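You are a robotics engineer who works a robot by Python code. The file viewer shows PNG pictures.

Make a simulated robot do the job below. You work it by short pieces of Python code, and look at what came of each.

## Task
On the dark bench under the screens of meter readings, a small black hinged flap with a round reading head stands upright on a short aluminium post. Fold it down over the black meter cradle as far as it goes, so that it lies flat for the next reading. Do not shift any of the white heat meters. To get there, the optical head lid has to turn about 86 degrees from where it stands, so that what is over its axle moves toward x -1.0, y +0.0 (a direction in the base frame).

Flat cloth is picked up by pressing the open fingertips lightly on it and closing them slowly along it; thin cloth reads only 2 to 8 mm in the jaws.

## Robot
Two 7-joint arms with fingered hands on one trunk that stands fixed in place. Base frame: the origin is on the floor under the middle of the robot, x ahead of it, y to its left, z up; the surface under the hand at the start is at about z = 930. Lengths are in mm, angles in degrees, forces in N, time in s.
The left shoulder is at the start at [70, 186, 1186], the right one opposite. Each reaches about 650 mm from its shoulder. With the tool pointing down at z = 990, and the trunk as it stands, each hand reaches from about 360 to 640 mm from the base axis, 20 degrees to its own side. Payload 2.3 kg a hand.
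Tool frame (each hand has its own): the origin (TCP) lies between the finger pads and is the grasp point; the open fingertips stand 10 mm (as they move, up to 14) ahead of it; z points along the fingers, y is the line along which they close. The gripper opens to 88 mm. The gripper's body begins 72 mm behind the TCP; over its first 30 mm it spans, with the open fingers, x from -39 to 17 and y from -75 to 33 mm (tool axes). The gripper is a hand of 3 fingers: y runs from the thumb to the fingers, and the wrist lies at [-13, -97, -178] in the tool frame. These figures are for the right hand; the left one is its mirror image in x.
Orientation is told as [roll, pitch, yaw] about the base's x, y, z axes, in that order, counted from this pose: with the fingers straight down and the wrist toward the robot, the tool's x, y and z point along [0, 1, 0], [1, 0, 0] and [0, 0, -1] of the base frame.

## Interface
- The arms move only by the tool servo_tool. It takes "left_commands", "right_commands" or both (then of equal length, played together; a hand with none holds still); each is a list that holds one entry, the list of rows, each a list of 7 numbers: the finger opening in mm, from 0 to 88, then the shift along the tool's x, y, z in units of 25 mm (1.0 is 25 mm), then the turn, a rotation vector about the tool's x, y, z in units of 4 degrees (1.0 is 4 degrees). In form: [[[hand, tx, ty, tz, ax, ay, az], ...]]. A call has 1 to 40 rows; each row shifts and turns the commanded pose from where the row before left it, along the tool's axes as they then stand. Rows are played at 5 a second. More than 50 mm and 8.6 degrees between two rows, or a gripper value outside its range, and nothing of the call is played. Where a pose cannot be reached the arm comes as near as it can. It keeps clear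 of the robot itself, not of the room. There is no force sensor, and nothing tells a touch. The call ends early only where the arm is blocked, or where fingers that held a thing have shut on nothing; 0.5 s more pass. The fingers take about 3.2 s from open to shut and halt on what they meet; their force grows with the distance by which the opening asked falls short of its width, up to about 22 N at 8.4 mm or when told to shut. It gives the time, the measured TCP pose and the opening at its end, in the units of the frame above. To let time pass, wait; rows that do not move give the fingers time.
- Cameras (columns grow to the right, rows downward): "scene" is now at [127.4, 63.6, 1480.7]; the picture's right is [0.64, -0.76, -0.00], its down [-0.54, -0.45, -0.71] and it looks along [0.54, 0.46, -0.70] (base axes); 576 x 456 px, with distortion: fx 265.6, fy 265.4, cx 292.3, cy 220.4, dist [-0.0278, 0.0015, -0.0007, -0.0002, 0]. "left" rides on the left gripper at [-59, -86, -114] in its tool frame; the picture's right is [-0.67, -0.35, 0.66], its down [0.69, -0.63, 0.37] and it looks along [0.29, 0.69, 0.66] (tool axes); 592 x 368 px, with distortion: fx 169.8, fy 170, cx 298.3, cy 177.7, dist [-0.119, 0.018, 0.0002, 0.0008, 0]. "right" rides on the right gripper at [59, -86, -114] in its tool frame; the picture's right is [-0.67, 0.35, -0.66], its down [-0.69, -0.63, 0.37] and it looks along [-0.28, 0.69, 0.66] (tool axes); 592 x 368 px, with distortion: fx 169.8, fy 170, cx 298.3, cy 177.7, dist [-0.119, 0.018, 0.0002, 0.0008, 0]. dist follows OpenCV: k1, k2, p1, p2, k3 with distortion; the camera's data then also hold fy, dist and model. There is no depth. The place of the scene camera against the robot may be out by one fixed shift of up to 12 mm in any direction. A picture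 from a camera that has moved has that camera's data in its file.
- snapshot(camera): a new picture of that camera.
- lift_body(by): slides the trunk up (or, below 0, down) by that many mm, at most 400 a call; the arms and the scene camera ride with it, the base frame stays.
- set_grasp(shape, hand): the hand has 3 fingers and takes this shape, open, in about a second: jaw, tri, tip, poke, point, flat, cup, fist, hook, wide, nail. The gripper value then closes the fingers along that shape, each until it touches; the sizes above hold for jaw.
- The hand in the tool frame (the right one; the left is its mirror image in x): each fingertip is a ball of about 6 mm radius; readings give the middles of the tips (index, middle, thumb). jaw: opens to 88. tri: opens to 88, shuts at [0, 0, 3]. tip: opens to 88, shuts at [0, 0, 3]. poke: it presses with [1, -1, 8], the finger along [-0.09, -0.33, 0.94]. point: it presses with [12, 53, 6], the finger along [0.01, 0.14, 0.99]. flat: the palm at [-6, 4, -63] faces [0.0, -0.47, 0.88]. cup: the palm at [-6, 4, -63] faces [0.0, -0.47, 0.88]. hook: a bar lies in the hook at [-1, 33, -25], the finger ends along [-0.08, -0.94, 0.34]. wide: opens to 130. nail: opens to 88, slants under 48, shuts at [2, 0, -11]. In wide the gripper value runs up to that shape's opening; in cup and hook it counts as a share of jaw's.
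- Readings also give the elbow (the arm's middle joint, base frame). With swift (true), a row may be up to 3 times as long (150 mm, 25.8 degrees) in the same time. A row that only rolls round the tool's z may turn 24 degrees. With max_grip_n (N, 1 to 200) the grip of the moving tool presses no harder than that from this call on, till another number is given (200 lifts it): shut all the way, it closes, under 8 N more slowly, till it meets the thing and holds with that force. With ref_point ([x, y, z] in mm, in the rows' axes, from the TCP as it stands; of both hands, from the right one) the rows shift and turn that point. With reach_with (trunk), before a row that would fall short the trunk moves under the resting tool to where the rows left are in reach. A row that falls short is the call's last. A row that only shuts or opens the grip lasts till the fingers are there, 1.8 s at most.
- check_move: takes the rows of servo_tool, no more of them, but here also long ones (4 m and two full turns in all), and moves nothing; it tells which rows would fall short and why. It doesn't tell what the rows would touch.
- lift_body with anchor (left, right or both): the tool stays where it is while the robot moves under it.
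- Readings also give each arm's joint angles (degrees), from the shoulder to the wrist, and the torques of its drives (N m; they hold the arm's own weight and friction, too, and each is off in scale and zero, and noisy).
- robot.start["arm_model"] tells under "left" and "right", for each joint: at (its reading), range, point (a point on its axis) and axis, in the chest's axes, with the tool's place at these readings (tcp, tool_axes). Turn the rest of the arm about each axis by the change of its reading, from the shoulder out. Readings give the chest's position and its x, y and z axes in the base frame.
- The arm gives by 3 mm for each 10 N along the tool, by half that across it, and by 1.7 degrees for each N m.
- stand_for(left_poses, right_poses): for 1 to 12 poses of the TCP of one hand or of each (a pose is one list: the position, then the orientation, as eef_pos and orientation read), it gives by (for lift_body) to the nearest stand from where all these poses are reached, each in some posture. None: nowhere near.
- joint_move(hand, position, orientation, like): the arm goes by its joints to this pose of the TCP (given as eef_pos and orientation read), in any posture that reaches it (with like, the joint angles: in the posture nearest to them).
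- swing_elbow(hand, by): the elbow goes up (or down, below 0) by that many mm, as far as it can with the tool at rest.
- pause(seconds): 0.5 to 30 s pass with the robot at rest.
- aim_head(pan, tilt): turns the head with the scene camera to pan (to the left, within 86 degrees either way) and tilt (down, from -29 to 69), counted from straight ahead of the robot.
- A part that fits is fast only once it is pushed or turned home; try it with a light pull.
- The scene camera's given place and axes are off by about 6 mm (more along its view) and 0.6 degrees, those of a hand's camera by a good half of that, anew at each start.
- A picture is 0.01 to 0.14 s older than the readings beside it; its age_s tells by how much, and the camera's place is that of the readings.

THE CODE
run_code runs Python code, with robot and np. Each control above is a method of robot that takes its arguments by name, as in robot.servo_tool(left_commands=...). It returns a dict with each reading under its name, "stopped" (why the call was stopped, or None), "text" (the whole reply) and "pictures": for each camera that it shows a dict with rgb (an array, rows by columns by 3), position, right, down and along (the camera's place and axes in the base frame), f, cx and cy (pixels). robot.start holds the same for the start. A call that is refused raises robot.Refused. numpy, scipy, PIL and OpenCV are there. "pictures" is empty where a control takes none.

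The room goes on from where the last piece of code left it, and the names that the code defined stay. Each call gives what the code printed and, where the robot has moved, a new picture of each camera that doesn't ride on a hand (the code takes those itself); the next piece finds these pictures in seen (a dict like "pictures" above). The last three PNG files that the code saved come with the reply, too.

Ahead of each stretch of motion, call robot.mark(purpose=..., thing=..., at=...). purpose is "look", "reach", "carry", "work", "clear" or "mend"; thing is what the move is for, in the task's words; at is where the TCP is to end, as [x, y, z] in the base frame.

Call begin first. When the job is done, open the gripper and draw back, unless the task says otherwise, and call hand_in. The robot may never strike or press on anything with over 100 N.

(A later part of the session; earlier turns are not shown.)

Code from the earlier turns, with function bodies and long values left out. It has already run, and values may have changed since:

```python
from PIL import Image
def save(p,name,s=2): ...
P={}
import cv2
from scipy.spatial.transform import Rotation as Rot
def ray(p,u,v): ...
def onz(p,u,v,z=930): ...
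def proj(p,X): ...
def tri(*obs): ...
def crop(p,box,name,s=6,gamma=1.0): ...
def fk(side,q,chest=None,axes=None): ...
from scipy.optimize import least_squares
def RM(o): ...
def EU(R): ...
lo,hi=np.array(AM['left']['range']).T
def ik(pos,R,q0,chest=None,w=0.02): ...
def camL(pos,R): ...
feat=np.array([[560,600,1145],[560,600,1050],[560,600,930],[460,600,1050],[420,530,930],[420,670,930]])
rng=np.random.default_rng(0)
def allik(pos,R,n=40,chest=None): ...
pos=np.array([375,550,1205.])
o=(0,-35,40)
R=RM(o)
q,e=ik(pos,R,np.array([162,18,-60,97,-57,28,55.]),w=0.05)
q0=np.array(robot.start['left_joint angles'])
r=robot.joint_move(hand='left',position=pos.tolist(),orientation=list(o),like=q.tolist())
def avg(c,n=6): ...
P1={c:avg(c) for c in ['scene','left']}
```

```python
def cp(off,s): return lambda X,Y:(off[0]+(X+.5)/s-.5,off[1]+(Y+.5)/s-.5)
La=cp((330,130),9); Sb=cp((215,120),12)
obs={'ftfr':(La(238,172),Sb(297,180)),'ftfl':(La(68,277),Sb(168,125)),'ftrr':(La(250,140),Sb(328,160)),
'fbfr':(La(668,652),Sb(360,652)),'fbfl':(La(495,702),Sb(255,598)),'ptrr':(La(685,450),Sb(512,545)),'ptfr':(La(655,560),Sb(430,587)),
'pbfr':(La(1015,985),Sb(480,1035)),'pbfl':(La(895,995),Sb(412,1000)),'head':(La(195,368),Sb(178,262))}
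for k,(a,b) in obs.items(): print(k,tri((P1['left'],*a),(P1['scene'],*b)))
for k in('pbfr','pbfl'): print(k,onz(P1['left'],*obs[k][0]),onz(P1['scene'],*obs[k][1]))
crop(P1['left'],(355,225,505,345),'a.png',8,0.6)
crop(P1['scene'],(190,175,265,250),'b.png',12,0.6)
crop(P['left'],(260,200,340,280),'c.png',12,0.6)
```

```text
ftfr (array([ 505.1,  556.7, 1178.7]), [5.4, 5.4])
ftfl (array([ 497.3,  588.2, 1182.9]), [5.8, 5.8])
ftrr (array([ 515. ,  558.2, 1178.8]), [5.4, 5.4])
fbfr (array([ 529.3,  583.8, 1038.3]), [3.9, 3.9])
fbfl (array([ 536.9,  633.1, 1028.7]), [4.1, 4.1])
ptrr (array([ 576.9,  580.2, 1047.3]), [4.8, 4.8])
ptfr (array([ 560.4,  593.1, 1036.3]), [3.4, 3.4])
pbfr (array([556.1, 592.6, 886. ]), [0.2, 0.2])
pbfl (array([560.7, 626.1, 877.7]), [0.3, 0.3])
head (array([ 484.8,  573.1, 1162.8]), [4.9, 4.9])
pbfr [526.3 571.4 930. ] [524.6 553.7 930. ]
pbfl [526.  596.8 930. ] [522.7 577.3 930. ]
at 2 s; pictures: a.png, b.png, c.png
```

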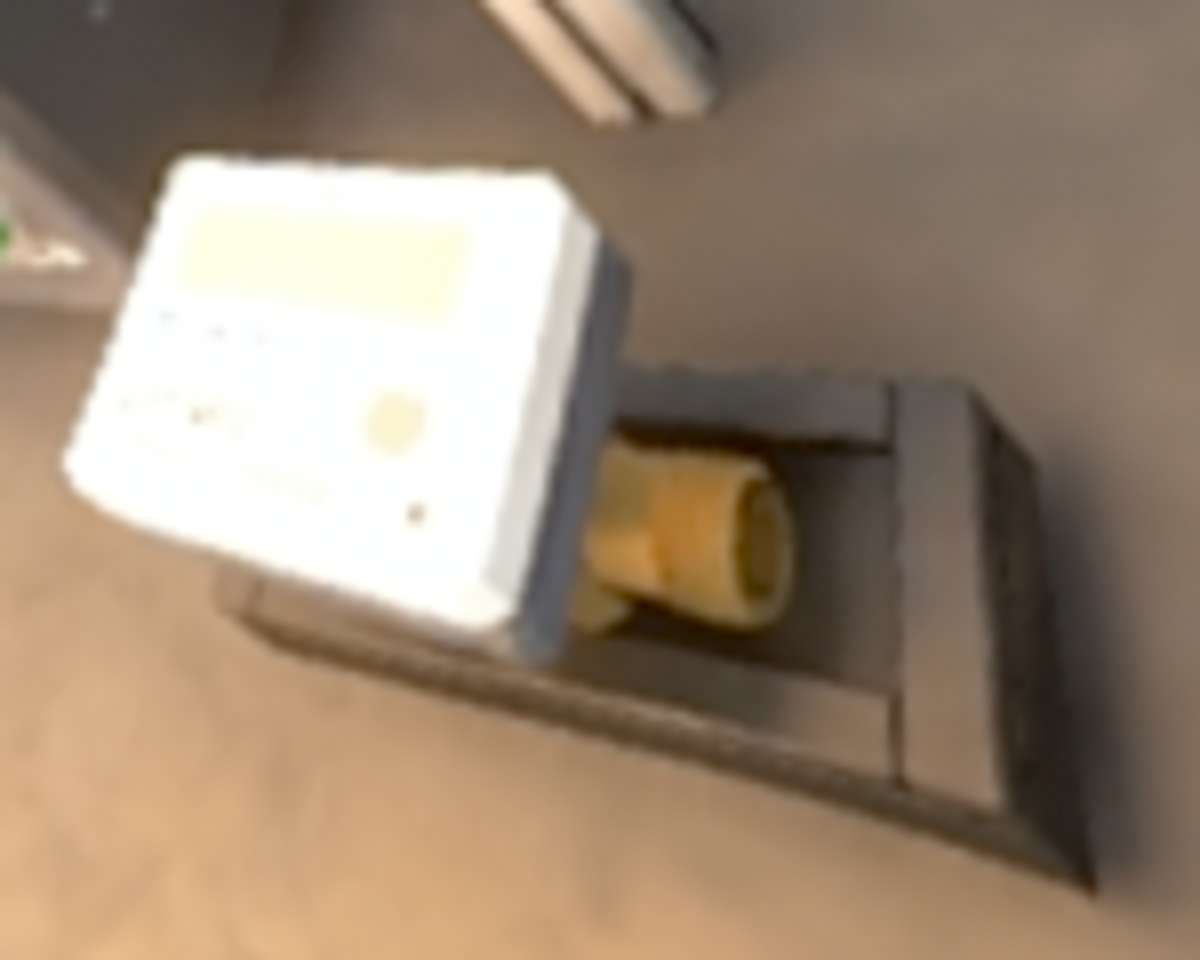

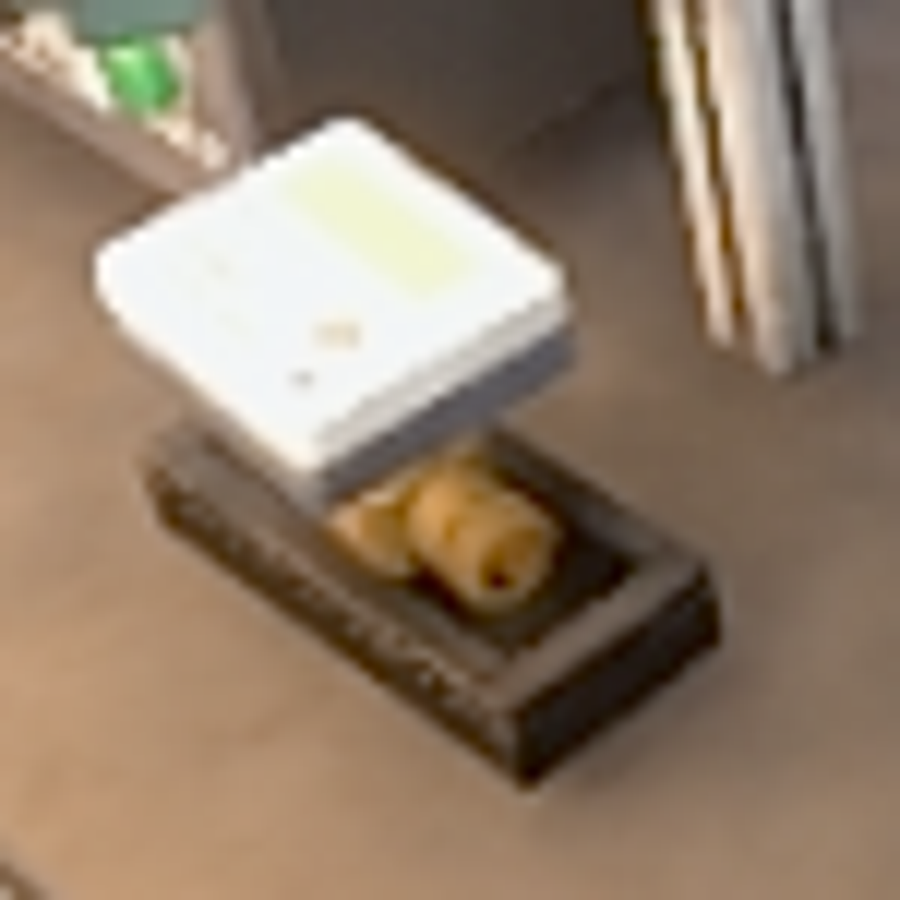

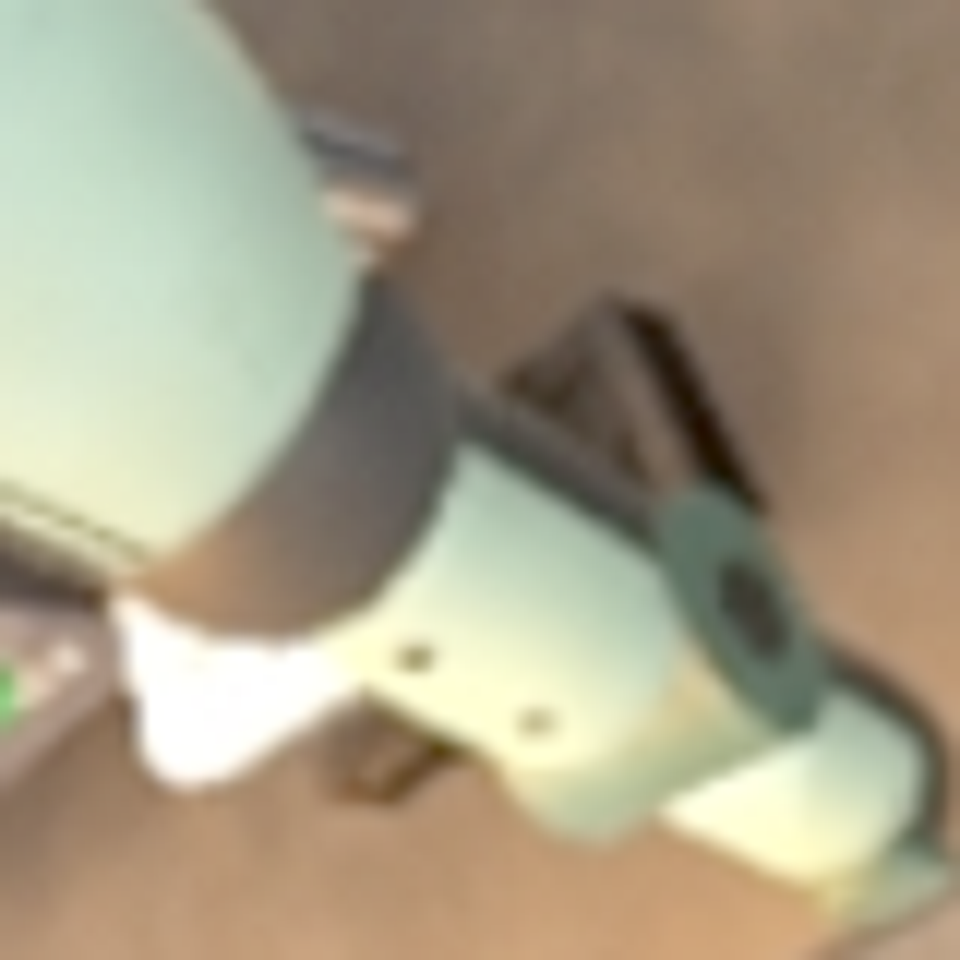

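```python
from PIL import ImageDraw
def tiles(items,name,h=14,s=10,cols=4,gamma=0.8):
    W=2*h*s; rows=(len(items)+cols-1)//cols
    im=Image.new('RGB',(cols*(W+10),rows*(W+10)),'white'); d=ImageDraw.Draw(im)
    for i,(lab,p,u,v) in enumerate(items):
        M=np.array([[1/s,0,u-h],[0,1/s,v-h]],float)
        a=cv2.warpAffine(p['rgb'],M,(W,W),flags=cv2.INTER_CUBIC|cv2.WARP_INVERSE_MAP)
        a=((a/255.)**gamma*255).astype(np.uint8)
        x,y=(i%cols)*(W+10),(i//cols)*(W+10); im.paste(Image.fromarray(a),(x,y))
        c=h*s
        for dx,dy in((1,0),(-1,0),(0,1),(0,-1)): d.line([x+c+dx*5,y+c+dy*5,x+c+dx*20,y+c+dy*20],fill=(0,255,255))
        d.text((x+3,y+3),f'{lab} {u:.1f},{v:.1f}',fill=(255,0,255))
    im.save(name)
S0,L0,Q0,S1,L1=P['scene'],P['left'],P['right'],P1['scene'],P1['left']
tiles([('dot1',S0,322,230.5),('dot1',L0,342.3,157),('dot1',Q0,159,109.3),('dot2',S0,381.7,265),('dot2',L0,387,113),('dot2',Q0,213.3,161),
('c1',S0,418,435),('c1',L0,546,109),('c1',Q0,210,294),('c2',L0,337,55),('c2',Q0,313,132),('stool',S0,462.5,70),('stool',L0,243,88),('stool',Q0,316,44),('stool',L1,434,58)],'a.png')
def tipsw(r,side): return np.array(r[side+'_fingertips'])@RM(r[side+'_orientation']).T+np.array(r[side+'_eef_pos'])
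r1=r
it=[]
for lab,p,T in(('L1',L1,tipsw(r1,'left')),('Q0',Q0,tipsw(robot.start,'right')),('S1l',S1,tipsw(r1,'left')),('S1r',S1,tipsw(r1,'right'))):
    for n,uv in zip('imt',proj(p,T)): it.append((lab+n,p,*uv))
tiles(it,'b.png',cols=3)
```

```text
at 2 s; pictures: a.png, b.png
```

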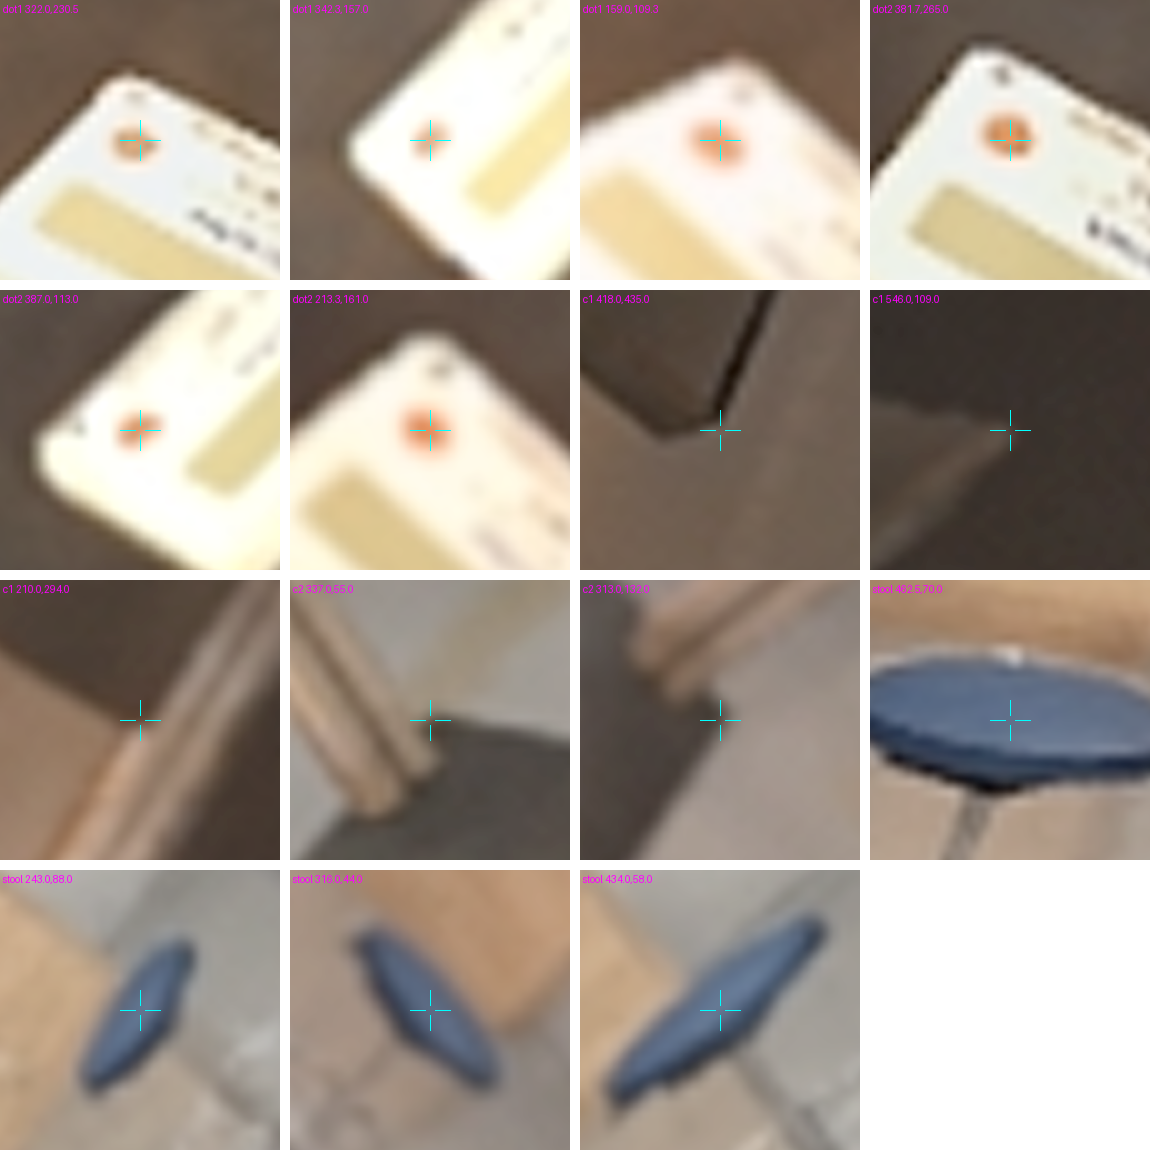

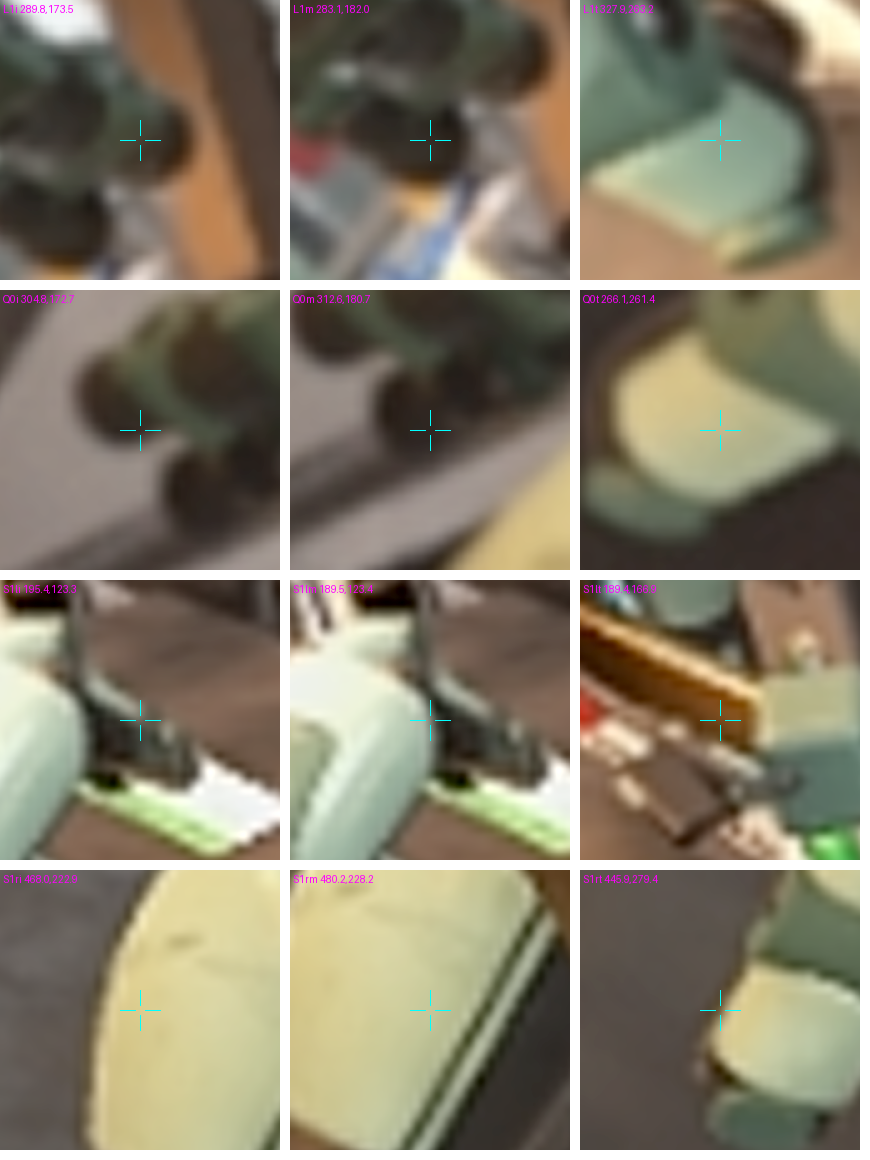

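```python
def adj(p,x):
    B=np.stack([p['right'],p['down'],p['along']],1); U,_,V=np.linalg.svd(B); B=U@V
    q=dict(p); q['position']=p['position']+B@x[:3]
    B=B@Rot.from_rotvec(np.radians(x[3:])).as_matrix()
    q['right'],q['down'],q['along']=B.T; return q
views={'S0':(S0,0),'S1':(S1,0),'L0':(L0,1),'L1':(L1,1),'Q0':(Q0,2)}
Lc=cp((355,225),8); Sc=cp((190,175),12); L0c=cp((260,200),12)
free={'dot1':[('S0',321.3,230.9),('L0',342.2,157.1),('Q0',158.7,109.6)],
'dot2':[('S0',381.5,264.5),('L0',386.8,113.1),('Q0',213,161)],
'c1':[('S0',417.5,434),('L0',546,108.8),('Q0',210.5,294.8)],
'c2':[('L0',337,54.3),('Q0',314.5,131.3)],
'stool':[('S0',462.8,68.8),('L0',242.4,88.2),('Q0',316.3,43.4),('L1',433.6,57.6)],
'dot3':[('L1',*Lc(395,424)),('S1',*Sc(337,333))],
'dot4':[('L1',*Lc(417,513)),('S1',*Sc(302,378))],
'crb':[('L1',*Lc(1097,895)),('S1',*Sc(530,790))],
'crt':[('L1',*Lc(1003,815)),('S1',*Sc(515,712))],
'crrt':[('L1',*Lc(965,378)),('S1',*Sc(705,560)),('L0',*L0c(610,292))],
'crrb':[('L1',*Lc(1036,462)),('S1',*Sc(722,638)),('L0',*L0c(668,315))],
'clb':[('L1',*Lc(280,655)),('S1',*Sc(162,527)),('L0',*L0c(392,805))],
}
known=[('L1',tipsw(r1,'left')[0],290.3,173.5),('L1',tipsw(r1,'left')[1],282.6,181.7),('Q0',tipsw(robot.start,'right')[0],302.8,169.5),('Q0',tipsw(robot.start,'right')[1],311.3,178.8),('S1',tipsw(r1,'left')[0],198.8,127.3),('S1',tipsw(r1,'right')[2],449.5,284.5)]
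# model: px,py (post front face x, centre y), post size, post top z, bench z, flap front-bottom x,z, width, thickness, length, tilt, head h, head s, yaw
def model(m):
    px,py,ps,pz,bz,fx,fz,w,th,Ln,tl,hh,hs,yw=m
    u=np.array([-np.sin(np.radians(tl)),0,np.cos(np.radians(tl))]); n=np.array([u[2],0,-u[0]]); Y=np.array([0,1.,0]); b=np.array([fx,py,fz])
    D={'ftfr':b+u*Ln-Y*w/2,'ftfl':b+u*Ln+Y*w/2,'ftrr':b+u*Ln-Y*w/2+n*th,'fbfr':b-Y*w/2,'fbfl':b+Y*w/2,
    'ptrr':np.array([px+ps,py-ps/2,pz]),'ptfr':np.array([px,py-ps/2,pz]),'pbfr':np.array([px,py-ps/2,bz]),'pbfl':np.array([px,py+ps/2,bz]),'head':b+u*hs-n*hh}
    Rz=Rot.from_euler('z',yw,degrees=True).as_matrix()
    return {k:b+Rz@(v-b) for k,v in D.items()}
mobs=[(k,'L1',*a) for k,(a,b) in obs.items()]+[(k,'S1',*b) for k,(a,b) in obs.items()]+[('pbfr','L0',*L0c(418,212))]
def solve():
    names=list(free)
    x0=np.r_[np.zeros(18),[540,595,30,1050,915,525,1045,45,10,130,4,18,110,0],np.concatenate([tri(*[(views[v][0],a,b) for v,a,b in free[k]])[0] for k in names])]
    def f(x):
        C={v:adj(p,x[6*i:6*i+6]) for v,(p,i) in views.items()}
        res=[x[:6]/[8,8,10,.6,.6,.6],x[6:12]/[3,3,4,.35,.35,.35],x[12:18]/[3,3,4,.35,.35,.35],[x[31]/2]]
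        D=model(x[18:32]); X=dict(zip(names,x[32:].reshape(-1,3)))
        for k,v,a,b in mobs: res.append((proj(C[v],D[k])[0]-[a,b])/0.8)
        for k in names:
            for v,a,b in free[k]: res.append((proj(C[v],X[k])[0]-[a,b])/(0.3 if 'dot' in k else 0.7))
        for v,Xk,a,b in known: res.append((proj(C[v],Xk)[0]-[a,b])/1.2)
        res.append([(X[k][2]-x[22])/2 for k in('c1','c2','crb','crrb','clb')])
        return np.concatenate(res)
    s=least_squares(f,x0,loss='soft_l1',x_scale='jac')
    return s,names
s,names=solve(); x=s.x
sd=np.sqrt(np.diag(np.linalg.inv(s.jac.T@s.jac)))
print(np.sqrt(np.mean(s.fun**2)),np.abs(s.fun).max()); print(x[:18].reshape(3,6)); print(x[18:32]); print(sd[18:32])
for k,v in zip(names,x[32:].reshape(-1,3)): print(k,v)
for k,v in model(x[18:32]).items(): print(k,v)
C={v:adj(p,x[6*i:6*i+6]) for v,(p,i) in views.items()}
```

```text
0.45548625978956725 1.5185095795751753
[[-1.7 -5.2 -0.5  0.2 -0.4  0.3]
 [-0.9  0.3  1.3  0.   0.5 -0.4]
 [ 0.6  3.2  1.9  0.1  0.5 -0.2]]
[ 529.2  581.3   27.8 1067.8  929.1  505.6 1065.8   38.     9.6  116.1
   -0.5   16.7   97.6    0.5]
[3.1 3.  1.4 2.7 3.8 3.1 2.8 1.8 2.  2.  0.9 1.9 2.1 1.5]
dot1 [ 514.4  305.2 1006.3]
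dot2 [ 515.7  143.8 1007.2]
c1 [302.9 -50.8 928.5]
c2 [1111.3  -52.   929.1]
stool [3880.   725.1  619.9]
dot3 [ 405.9  567.1 1027.4]
dot4 [ 391.4  559.5 1028.6]
crb [390.6 509.5 929.3]
crt [389.6 509.6 956.5]
crrt [453.4 510.3 956.9]
crrb [452.5 509.5 929.6]
clb [389.9 647.8 929.4]
ftfr [ 506.8  562.3 1181.9]
ftfl [ 506.4  600.3 1181.9]
ftrr [ 516.4  562.3 1181.8]
fbfr [ 505.8  562.3 1065.8]
fbfl [ 505.4  600.3 1065.8]
ptrr [ 557.1  567.8 1067.8]
ptfr [ 529.3  567.6 1067.8]
pbfr [529.3 567.6 929.1]
pbfl [529.1 595.3 929.1]
head [ 489.7  581.1 1163.5]
at 2 s; pictures: none, as the robot has not moved
```

```python
def ony(p,u,v,y):
    o,d=ray(p,u,v); return o+d*(y-o[1])/d[1]
Lh=cp((332,134),16)
print(tri((C['L1'],*Lh(595,160)),(C['S1'],*Sb(428,178))))
for y in(560,565,570): print(y,ony(C['L1'],*Lh(595,160),y),ony(C['S1'],*Sb(428,178),y),ony(C['L1'],*Lh(555,270),y),ony(C['S1'],*Sb(352,225),y))
def boxlines(a,b):
    import itertools
    c=[np.array(v) for v in itertools.product(*zip(a,b))]
    return [(c[i],c[j]) for i in range(8) for j in range(i) if bin(i^j).count('1')==1]
def overlay(p,box,lines,name,s=9,gamma=.6,pts=()):
    crop(p,box,name,s,gamma); im=Image.open(name); d=ImageDraw.Draw(im)
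    for a,b in lines:
        uv=(proj(p,np.linspace(a,b,6))-box[:2]+.5)*s-.5; d.line([tuple(v) for v in uv],fill=(0,255,255))
    for X in pts:
        u,v=(proj(p,X)[0]-box[:2]+.5)*s-.5; d.ellipse([u-3,v-3,u+3,v+3],outline=(255,0,255))
    im.save(name)
lines=boxlines((506,562.3,1066),(516,600.3,1182))+boxlines((529,567.5,929),(557,595.3,1068))
overlay(C['L1'],(330,130,460,250),lines,'a.png'); overlay(C['S1'],(215,120,275,215),lines,'b.png',12)
```

```text
(array([ 545.8,  566.1, 1164.7]), [0.4, 0.4])
560 [ 536.5  560.  1167.8] [ 540.5  560.  1169.1] [ 519.6  560.  1166.9] [ 518.6  560.  1167.2]
565 [ 544.5  565.  1164.9] [ 544.7  565.  1165.9] [ 526.9  565.  1164. ] [ 522.6  565.  1164. ]
570 [ 552.4  570.  1162.1] [ 548.9  570.  1162.7] [ 534.3  570.  1161.1] [ 526.5  570.  1160.7]
at 2 s; pictures: a.png, b.png
```

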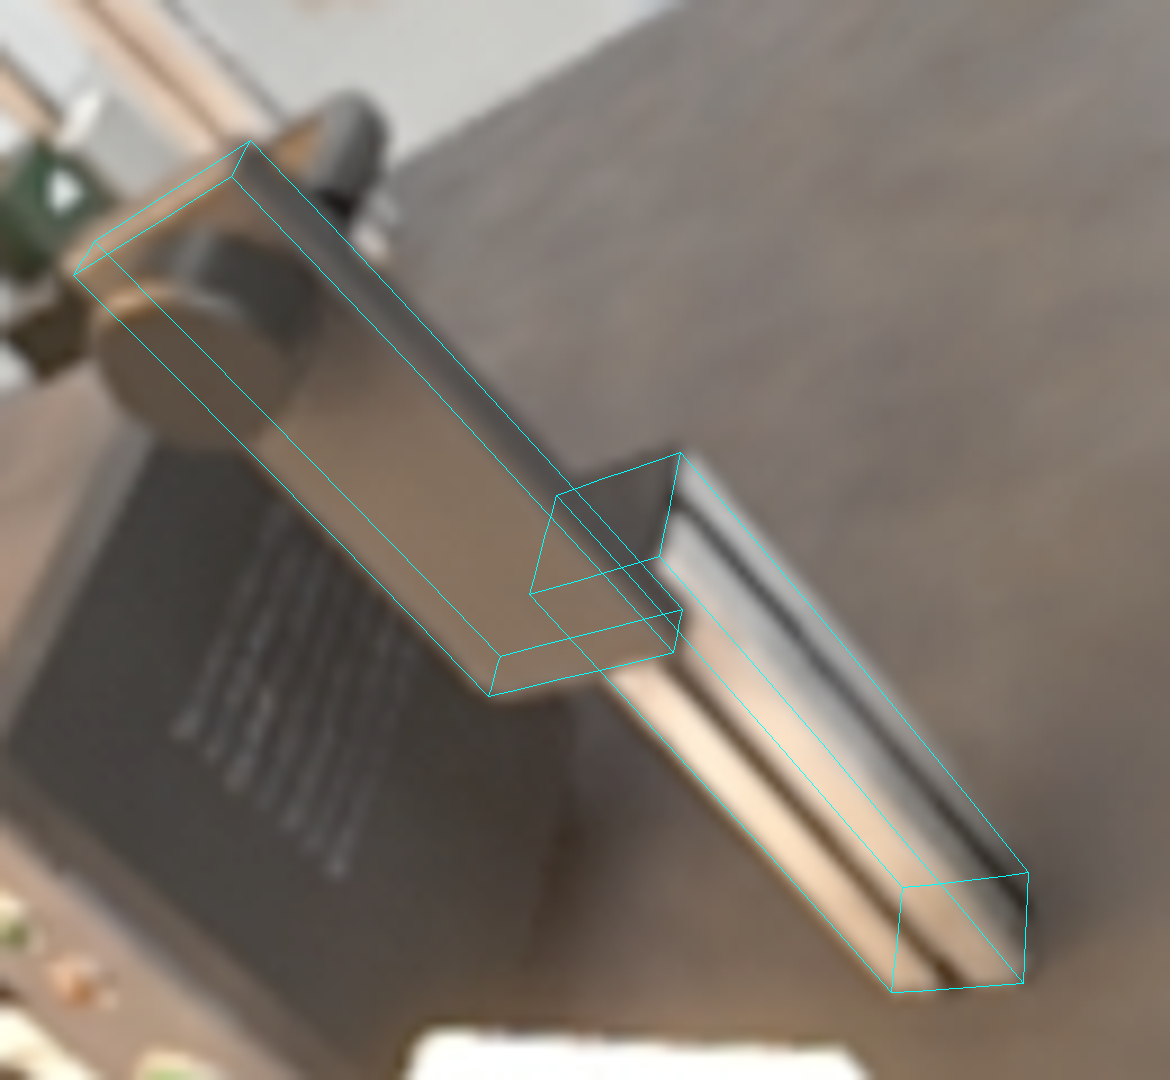

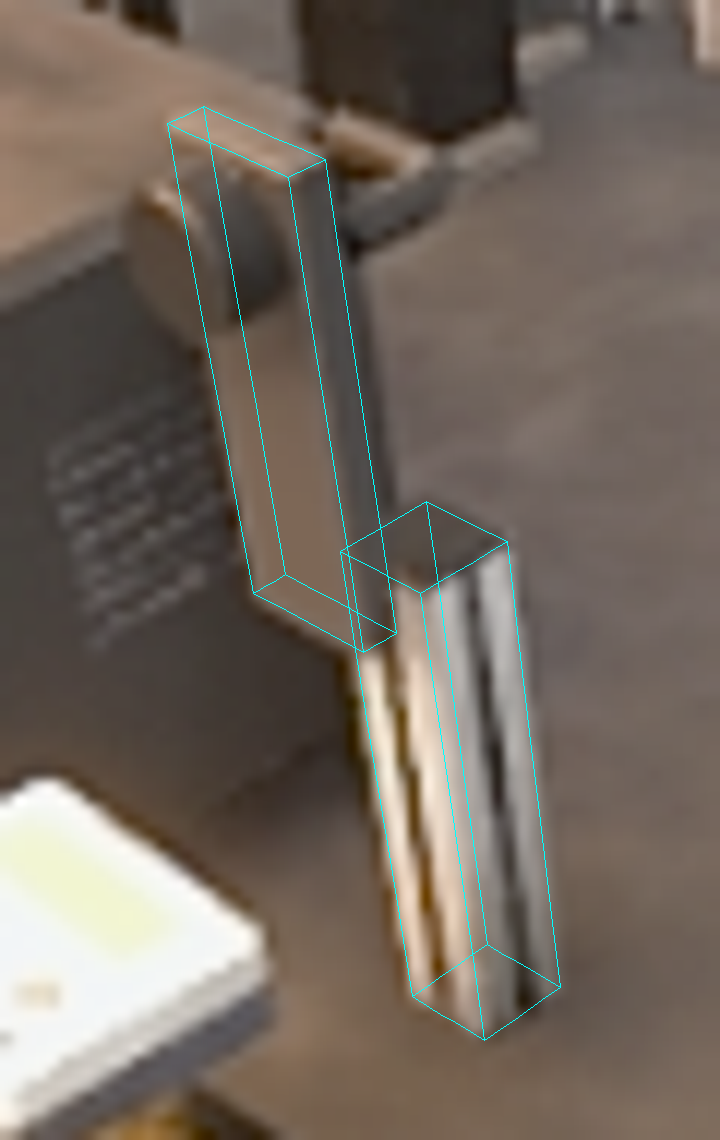

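```python
FT=np.array([1.7,49.4,2.6]); TIPS=np.array(r1['left_fingertips'])
def pose_ft(X,o):
    R=RM(o); return np.array(X,float)-R@FT,R
qn=np.array(r1['left_joint angles'])
for X,o in [((530,581,1203),(0,-30,35)),((530,581,1176),(0,-30,35)),((530,581,1176),(0,-30,28)),((530,581,1176),(0,-25,35)),((530,581,1176),(10,-28,25)),((530,581,1176),(15,-25,20)),((440,581,1152),(10,-28,20)),((401,581,1077),(10,-28,15)),((401,581,1077),(10,-28,8))]:
    p_,R=pose_ft(X,o); q,e=ik(p_,R,qn); J=fk('left',q)[2]
    print(X,o,q,round(e,1),'wristdist',np.linalg.norm(J[5]-J[1]).round(),'\n    tips',(TIPS@R.T+p_).round().tolist(),'z',R[:,2].round(2).tolist(),'cam',camL(p_,R)['position'])
crop(L0,(220,130,320,200),'a.png',11,0.5); crop(Q0,(280,125,380,195),'b.png',11,0.5)
```

```text
(530, 581, 1203) (0, -30, 35) [129.2  20.4 -59.7  59.  -83.1  29.1 109.4] 0.1 wristdist 406.0 
    tips [[533.0, 575.0, 1204.0], [527.0, 587.0, 1202.0], [460.0, 530.0, 1155.0]] z [0.41, 0.29, -0.87] cam [ 421.9  431.4 1235.2]
(530, 581, 1176) (0, -30, 35) [131.2  23.5 -50.6  62.6 -78.   23.   95.2] 0.1 wristdist 400.0 
    tips [[533.0, 575.0, 1177.0], [527.0, 587.0, 1175.0], [460.0, 530.0, 1128.0]] z [0.41, 0.29, -0.87] cam [ 421.9  431.4 1208.2]
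(530, 581, 1176) (0, -30, 28) [129.1  27.6 -54.4  57.3 -78.8  33.6  95.3] 0.0 wristdist 408.0 
    tips [[532.0, 575.0, 1177.0], [528.0, 587.0, 1175.0], [454.0, 539.0, 1128.0]] z [0.44, 0.23, -0.87] cam [ 404.5  445.7 1208.2]
(530, 581, 1176) (0, -25, 35) [123.4  20.7 -64.4  55.1 -86.4  34.2 119.3] 0.1 wristdist 411.0 
    tips [[533.0, 575.0, 1177.0], [527.0, 587.0, 1175.0], [457.0, 528.0, 1136.0]] z [0.35, 0.24, -0.91] cam [ 424.7  433.4 1223.3]
(530, 581, 1176) (10, -28, 25) [127.9  22.8 -56.6  59.2 -80.7  28.9  94.2] 0.1 wristdist 405.0 
    tips [[532.0, 575.0, 1176.0], [527.0, 587.0, 1176.0], [451.0, 542.0, 1131.0]] z [0.35, 0.35, -0.87] cam [ 411.9  438.2 1203.4]
(530, 581, 1176) (15, -25, 20) [124.8  22.5 -62.2  55.1 -84.1  33.8  98.3] 0.1 wristdist 411.0 
    tips [[532.0, 575.0, 1175.0], [528.0, 587.0, 1177.0], [446.0, 548.0, 1135.0]] z [0.3, 0.38, -0.88] cam [ 407.4  442.5 1205.5]
(440, 581, 1152) (10, -28, 20) [150.2  30.  -57.2  85.2 -71.6  36.1  54.3] 0.0 wristdist 355.0 
    tips [[442.0, 574.0, 1152.0], [438.0, 588.0, 1152.0], [358.0, 549.0, 1107.0]] z [0.38, 0.32, -0.87] cam [ 309.9  449.  1179.4]
(401, 581, 1077) (10, -28, 15) [149.9  43.4 -58.5  88.9 -67.1  47.   34.6] 0.0 wristdist 346.0 
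    tips [[402.0, 574.0, 1077.0], [400.0, 588.0, 1077.0], [316.0, 556.0, 1032.0]] z [0.4, 0.29, -0.87] cam [ 259.9  460.8 1104.4]
(401, 581, 1077) (10, -28, 8) [148.8  48.1 -59.6  79.9 -78.5  52.4  42.1] 0.0 wristdist 367.0 
    tips [[401.0, 574.0, 1077.0], [400.0, 588.0, 1077.0], [314.0, 567.0, 1032.0]] z [0.43, 0.24, -0.87] cam [ 246.3  478.9 1104.4]
at 2 s; pictures: a.png, b.png
```

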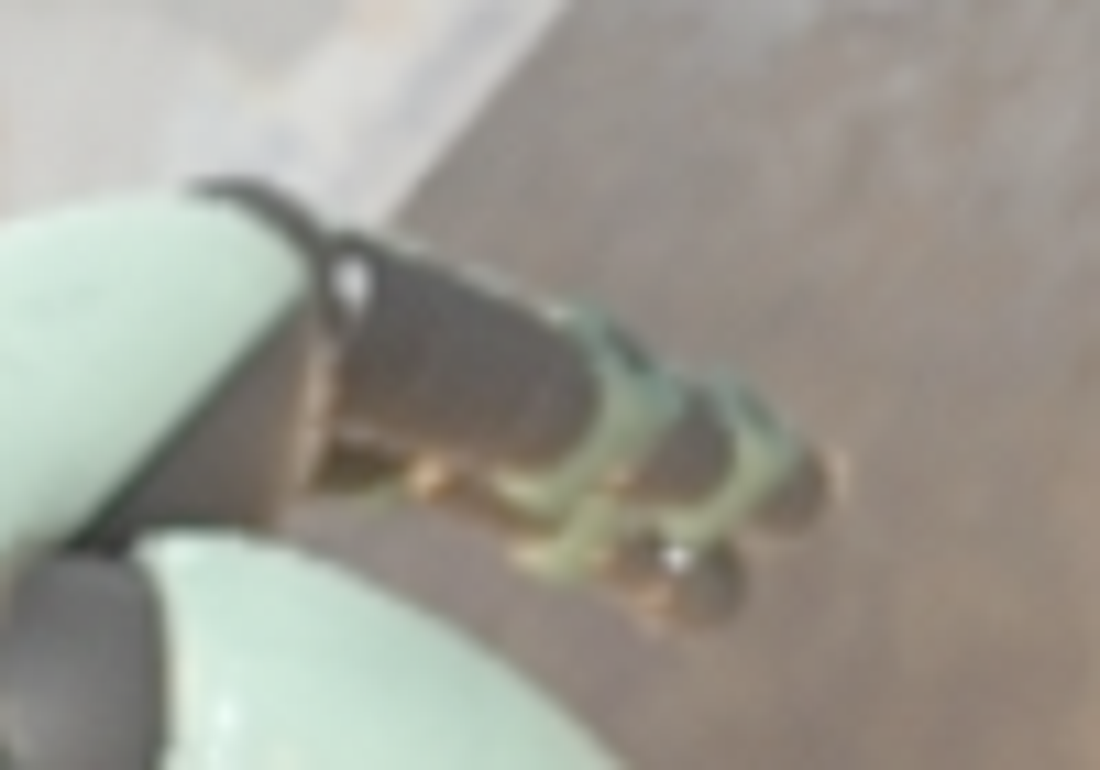

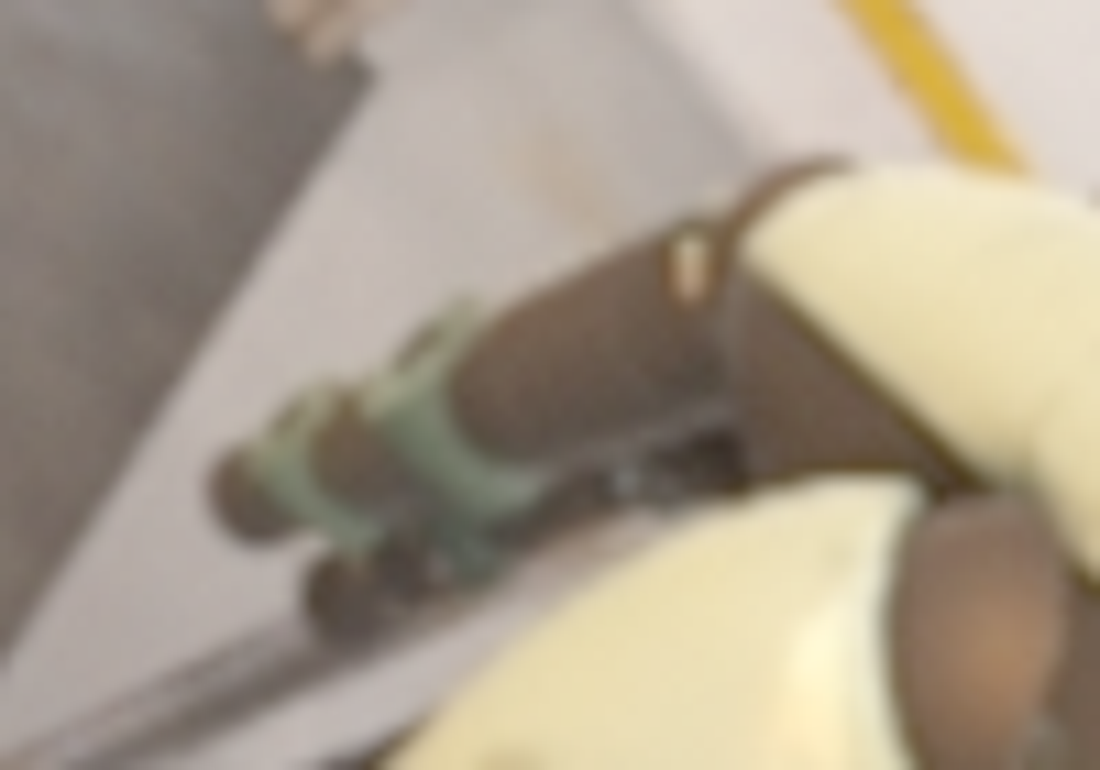

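```python
from scipy.spatial.transform import Slerp
def rows_for(poses,start,g=88):
    p0,Ra=start; rows=[]
    for p_,R in poses:
        rows.append([g]+(Ra.T@(p_-p0)/25).tolist()+(np.degrees(Rot.from_matrix(Ra.T@R).as_rotvec())/4).tolist()); p0,Ra=p_,R
    return rows
def cur(r): return np.array(r['left_eef_pos']),RM(r['left_orientation'])
def ftw(r): return tipsw(r,'left')[:2].mean(0)
def rep(r):
    print(r['stopped'],r['clock'],r['left_eef_pos'],r['left_orientation'],'ft',ftw(r)); print(r['left_fingertips'],r['left_joint angles'],r['left_joint torques'],r['left_elbow'],r['chest position'])
X0=ftw(r1); X1=np.array([529,581,1198.]); o0=np.array(r1['left_orientation']); o1=np.array([12,-24,22.])
ctrl=np.array([505,581,1235.])
ts=np.linspace(0,1,9)[1:]; ts=0.5*ts+0.5*(3*ts**2-2*ts**3)
poses=[pose_ft((1-t)**2*X0+2*t*(1-t)*ctrl+t*t*X1,o0+(o1-o0)*t) for t in ts]
rows=rows_for(poses,cur(r1))
ck=robot.check_move(left_commands=[rows]); print(ck['text'])
```

```text
every row is in reach
left fingertips at the last pose, as now bent (base frame): [[530.0, 573.0, 1198.0], [525.0, 586.0, 1200.0], [444.0, 543.0, 1159.0]]
at 2 s; pictures: scene
```

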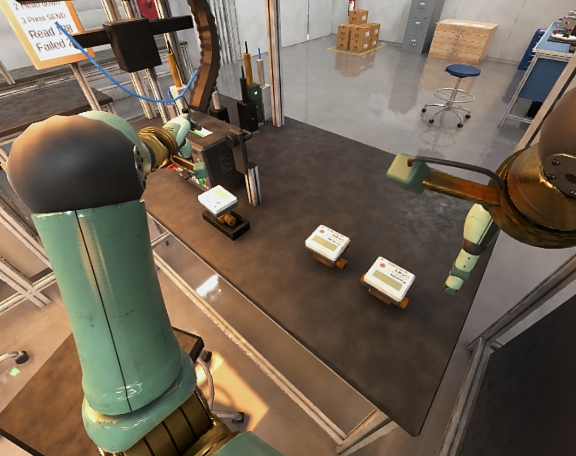

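```python
robot.mark(purpose='reach',thing='optical head flap',at=poses[-1][0].tolist())
r2=robot.servo_tool(left_commands=[rows]); rep(r2)
P2={c:avg(c) for c in ['scene','left']}
L2,S2=P2['left'],P2['scene']
save(L2,'left.png')
hl=[(np.array(a,float),np.array(b,float)) for a,b in[((516,566,1165),(546,566,1165)),((546,566,1165),(546,596,1165)),((516,596,1165),(546,596,1165))]]
overlay(adj(L2,x[6:12]),(260,150,440,330),lines+hl,'a.png',6,pts=tipsw(r2,'left'))
overlay(adj(S2,x[:6]),(200,100,280,215),lines+hl,'b.png',10,pts=tipsw(r2,'left'))
```

```text
None 4.6 [486.8, 560.3, 1181.3] [12.1, -24.0, 22.0] ft [ 528.6  579.6 1199.4]
[[-5.0, 48.8, 1.5], [8.4, 49.9, 3.7], [0.2, -49.8, 0.8]] [132.2, 23.0, -58.8, 54.0, -100.7, 33.3, 109.6] [5.63, -4.5, -1.29, -3.51, 0.42, -0.27, 0.05] [223.6, 295.0, 1315.0] [6.5, 4.4, 1187.3]
at 5 s; pictures: scene, left.png, a.png, b.png
```

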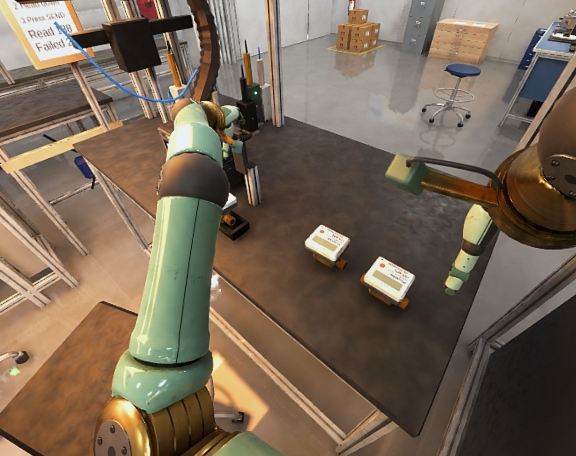

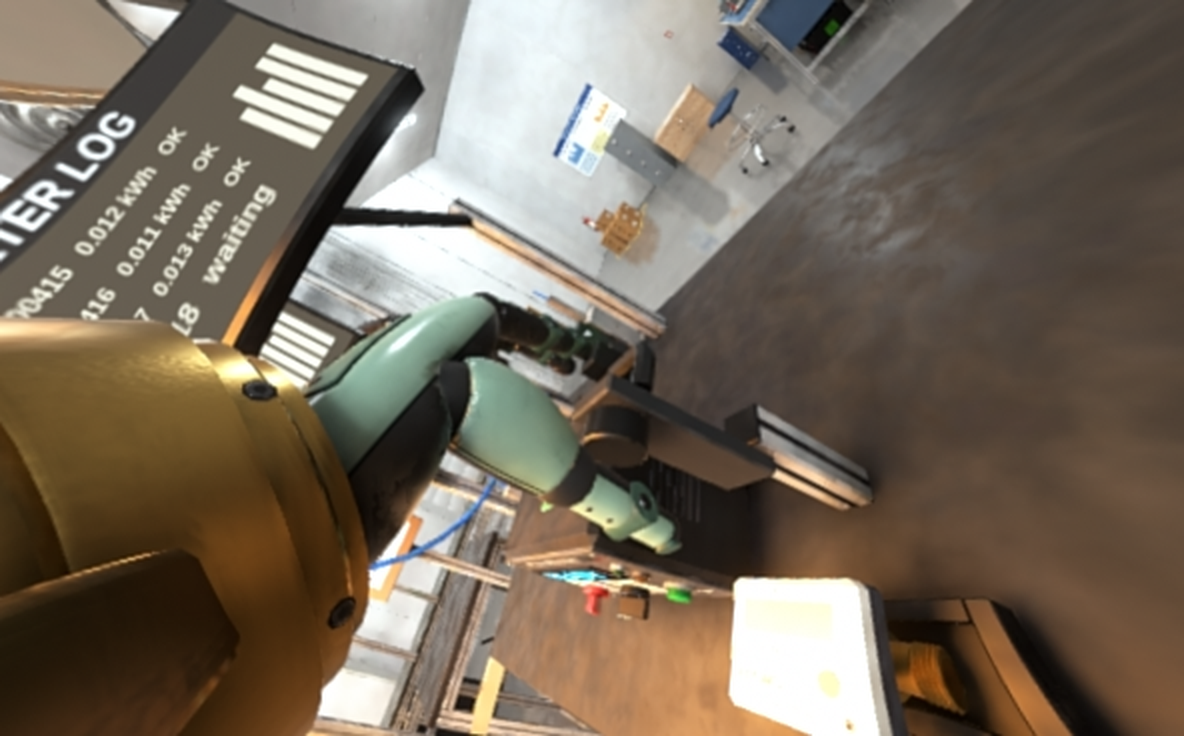

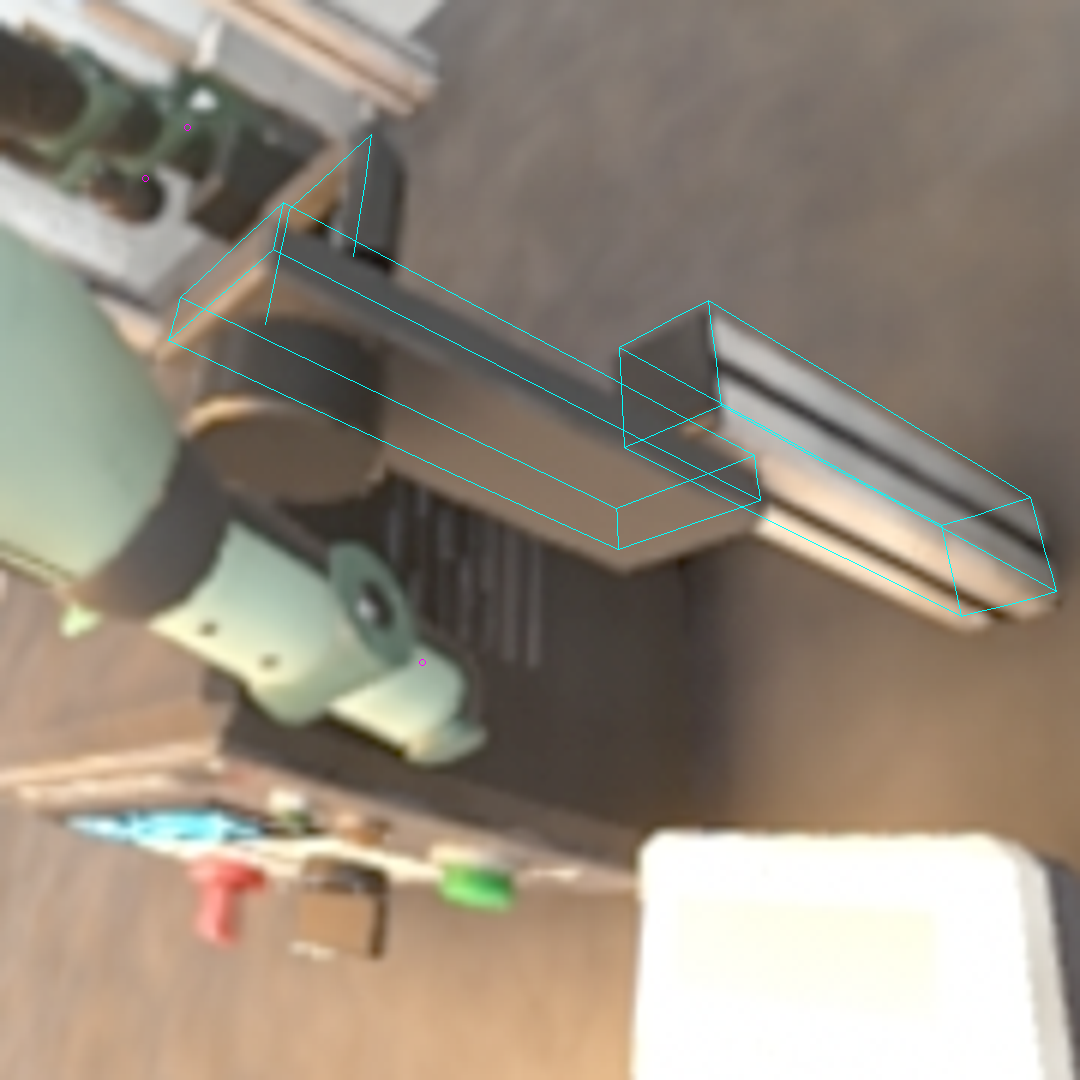

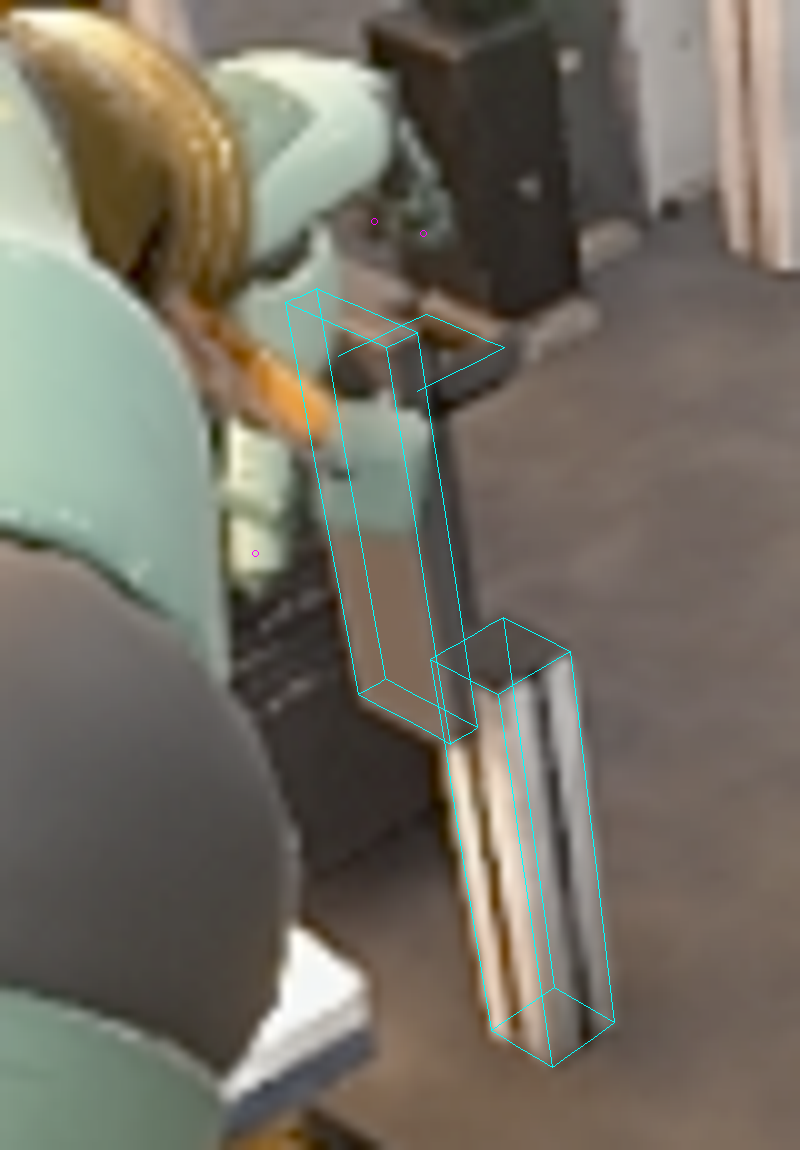

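```python
views['L2']=(L2,1)
L2a=cp((260,150),6)
mobs+=[(k,'L2',*L2a(*v)) for k,v in dict(ftfr=(270,268),ftfl=(155,358),ftrr=(282,218),fbfr=(760,510),fbfl=(622,572),ptrr=(712,305),ptfr=(722,410),pbfr=(1058,600),pbfl=(968,632),head=(283,452)).items()]
free['dot3'].append(('L2',414.6,341.8)); free['dot4'].append(('L2',424.3,362.8)); free['stool'].append(('L2',361.2,53))
free['crrt'].append(('L2',495,299))
known+=[('L2',tipsw(r2,'left')[0],290.3,173.5),('L2',tipsw(r2,'left')[1],282.8,182.0)]
s,names=solve(); x=s.x
sd=np.sqrt(np.diag(np.linalg.inv(s.jac.T@s.jac)))
print(np.sqrt(np.mean(s.fun**2)),np.abs(s.fun).max()); print(x[:18].reshape(3,6)); print(x[18:32]); print(sd[18:32])
for k,v in zip(names,x[32:].reshape(-1,3)): print(k,v)
D=model(x[18:32])
for k,v in D.items(): print(k,v)
C={v:adj(p,x[6*i:6*i+6]) for v,(p,i) in views.items()}
print('handle',tri((C['L1'],*Lh(595,160)),(C['S1'],*Sb(428,178)),(C['L2'],*L2a(378,158))))
crop(L2,(275,160,345,240),'a.png',13,0.5);crop(L2,(350,190,410,250),'b.png',14,0.5)
```

```text
0.7140002685940667 3.1557594616212254
[[ 0.1 -4.4  3.5  0.5 -0.6  0.3]
 [-0.2 -2.7  0.8 -0.1  0.3 -0.4]
 [ 1.2  3.4  1.9  0.4  0.2 -0. ]]
[ 524.8  575.6   27.5 1074.   938.2  500.9 1072.8   36.9    9.6  112.6
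   -0.1   17.5   95.     2. ]
[1.9 2.4 0.9 2.  3.  2.  2.1 1.3 1.4 1.5 0.7 1.4 1.6 1.3]
dot1 [ 511.   304.9 1013.1]
dot2 [ 512.6  146.1 1013.3]
c1 [303.5 -44.6 936.9]
c2 [1095.1  -43.3  938. ]
stool [3915.5  743.9  616. ]
dot3 [ 404.2  562.3 1035.5]
dot4 [ 390.5  556.1 1035.6]
crb [390.2 506.6 938. ]
crt [389.9 507.4 962.5]
crrt [450.2 507.  966.9]
crrb [450.7 506.9 938.4]
clb [388.5 642.1 938.3]
ftfr [ 501.7  557.1 1185.4]
ftfl [ 500.5  594.1 1185.4]
ftrr [ 511.4  557.5 1185.4]
fbfr [ 501.6  557.1 1072.8]
fbfl [ 500.3  594.1 1072.8]
ptrr [ 552.7  563.6 1074. ]
ptfr [ 525.3  562.7 1074. ]
pbfr [525.3 562.7 938.2]
pbfl [524.3 590.1 938.2]
head [ 483.5  575.  1167.9]
handle (array([ 542.8,  563.5, 1166.9]), [0.9, 1.9, 2.5])
at 5 s; pictures: a.png, b.png
```

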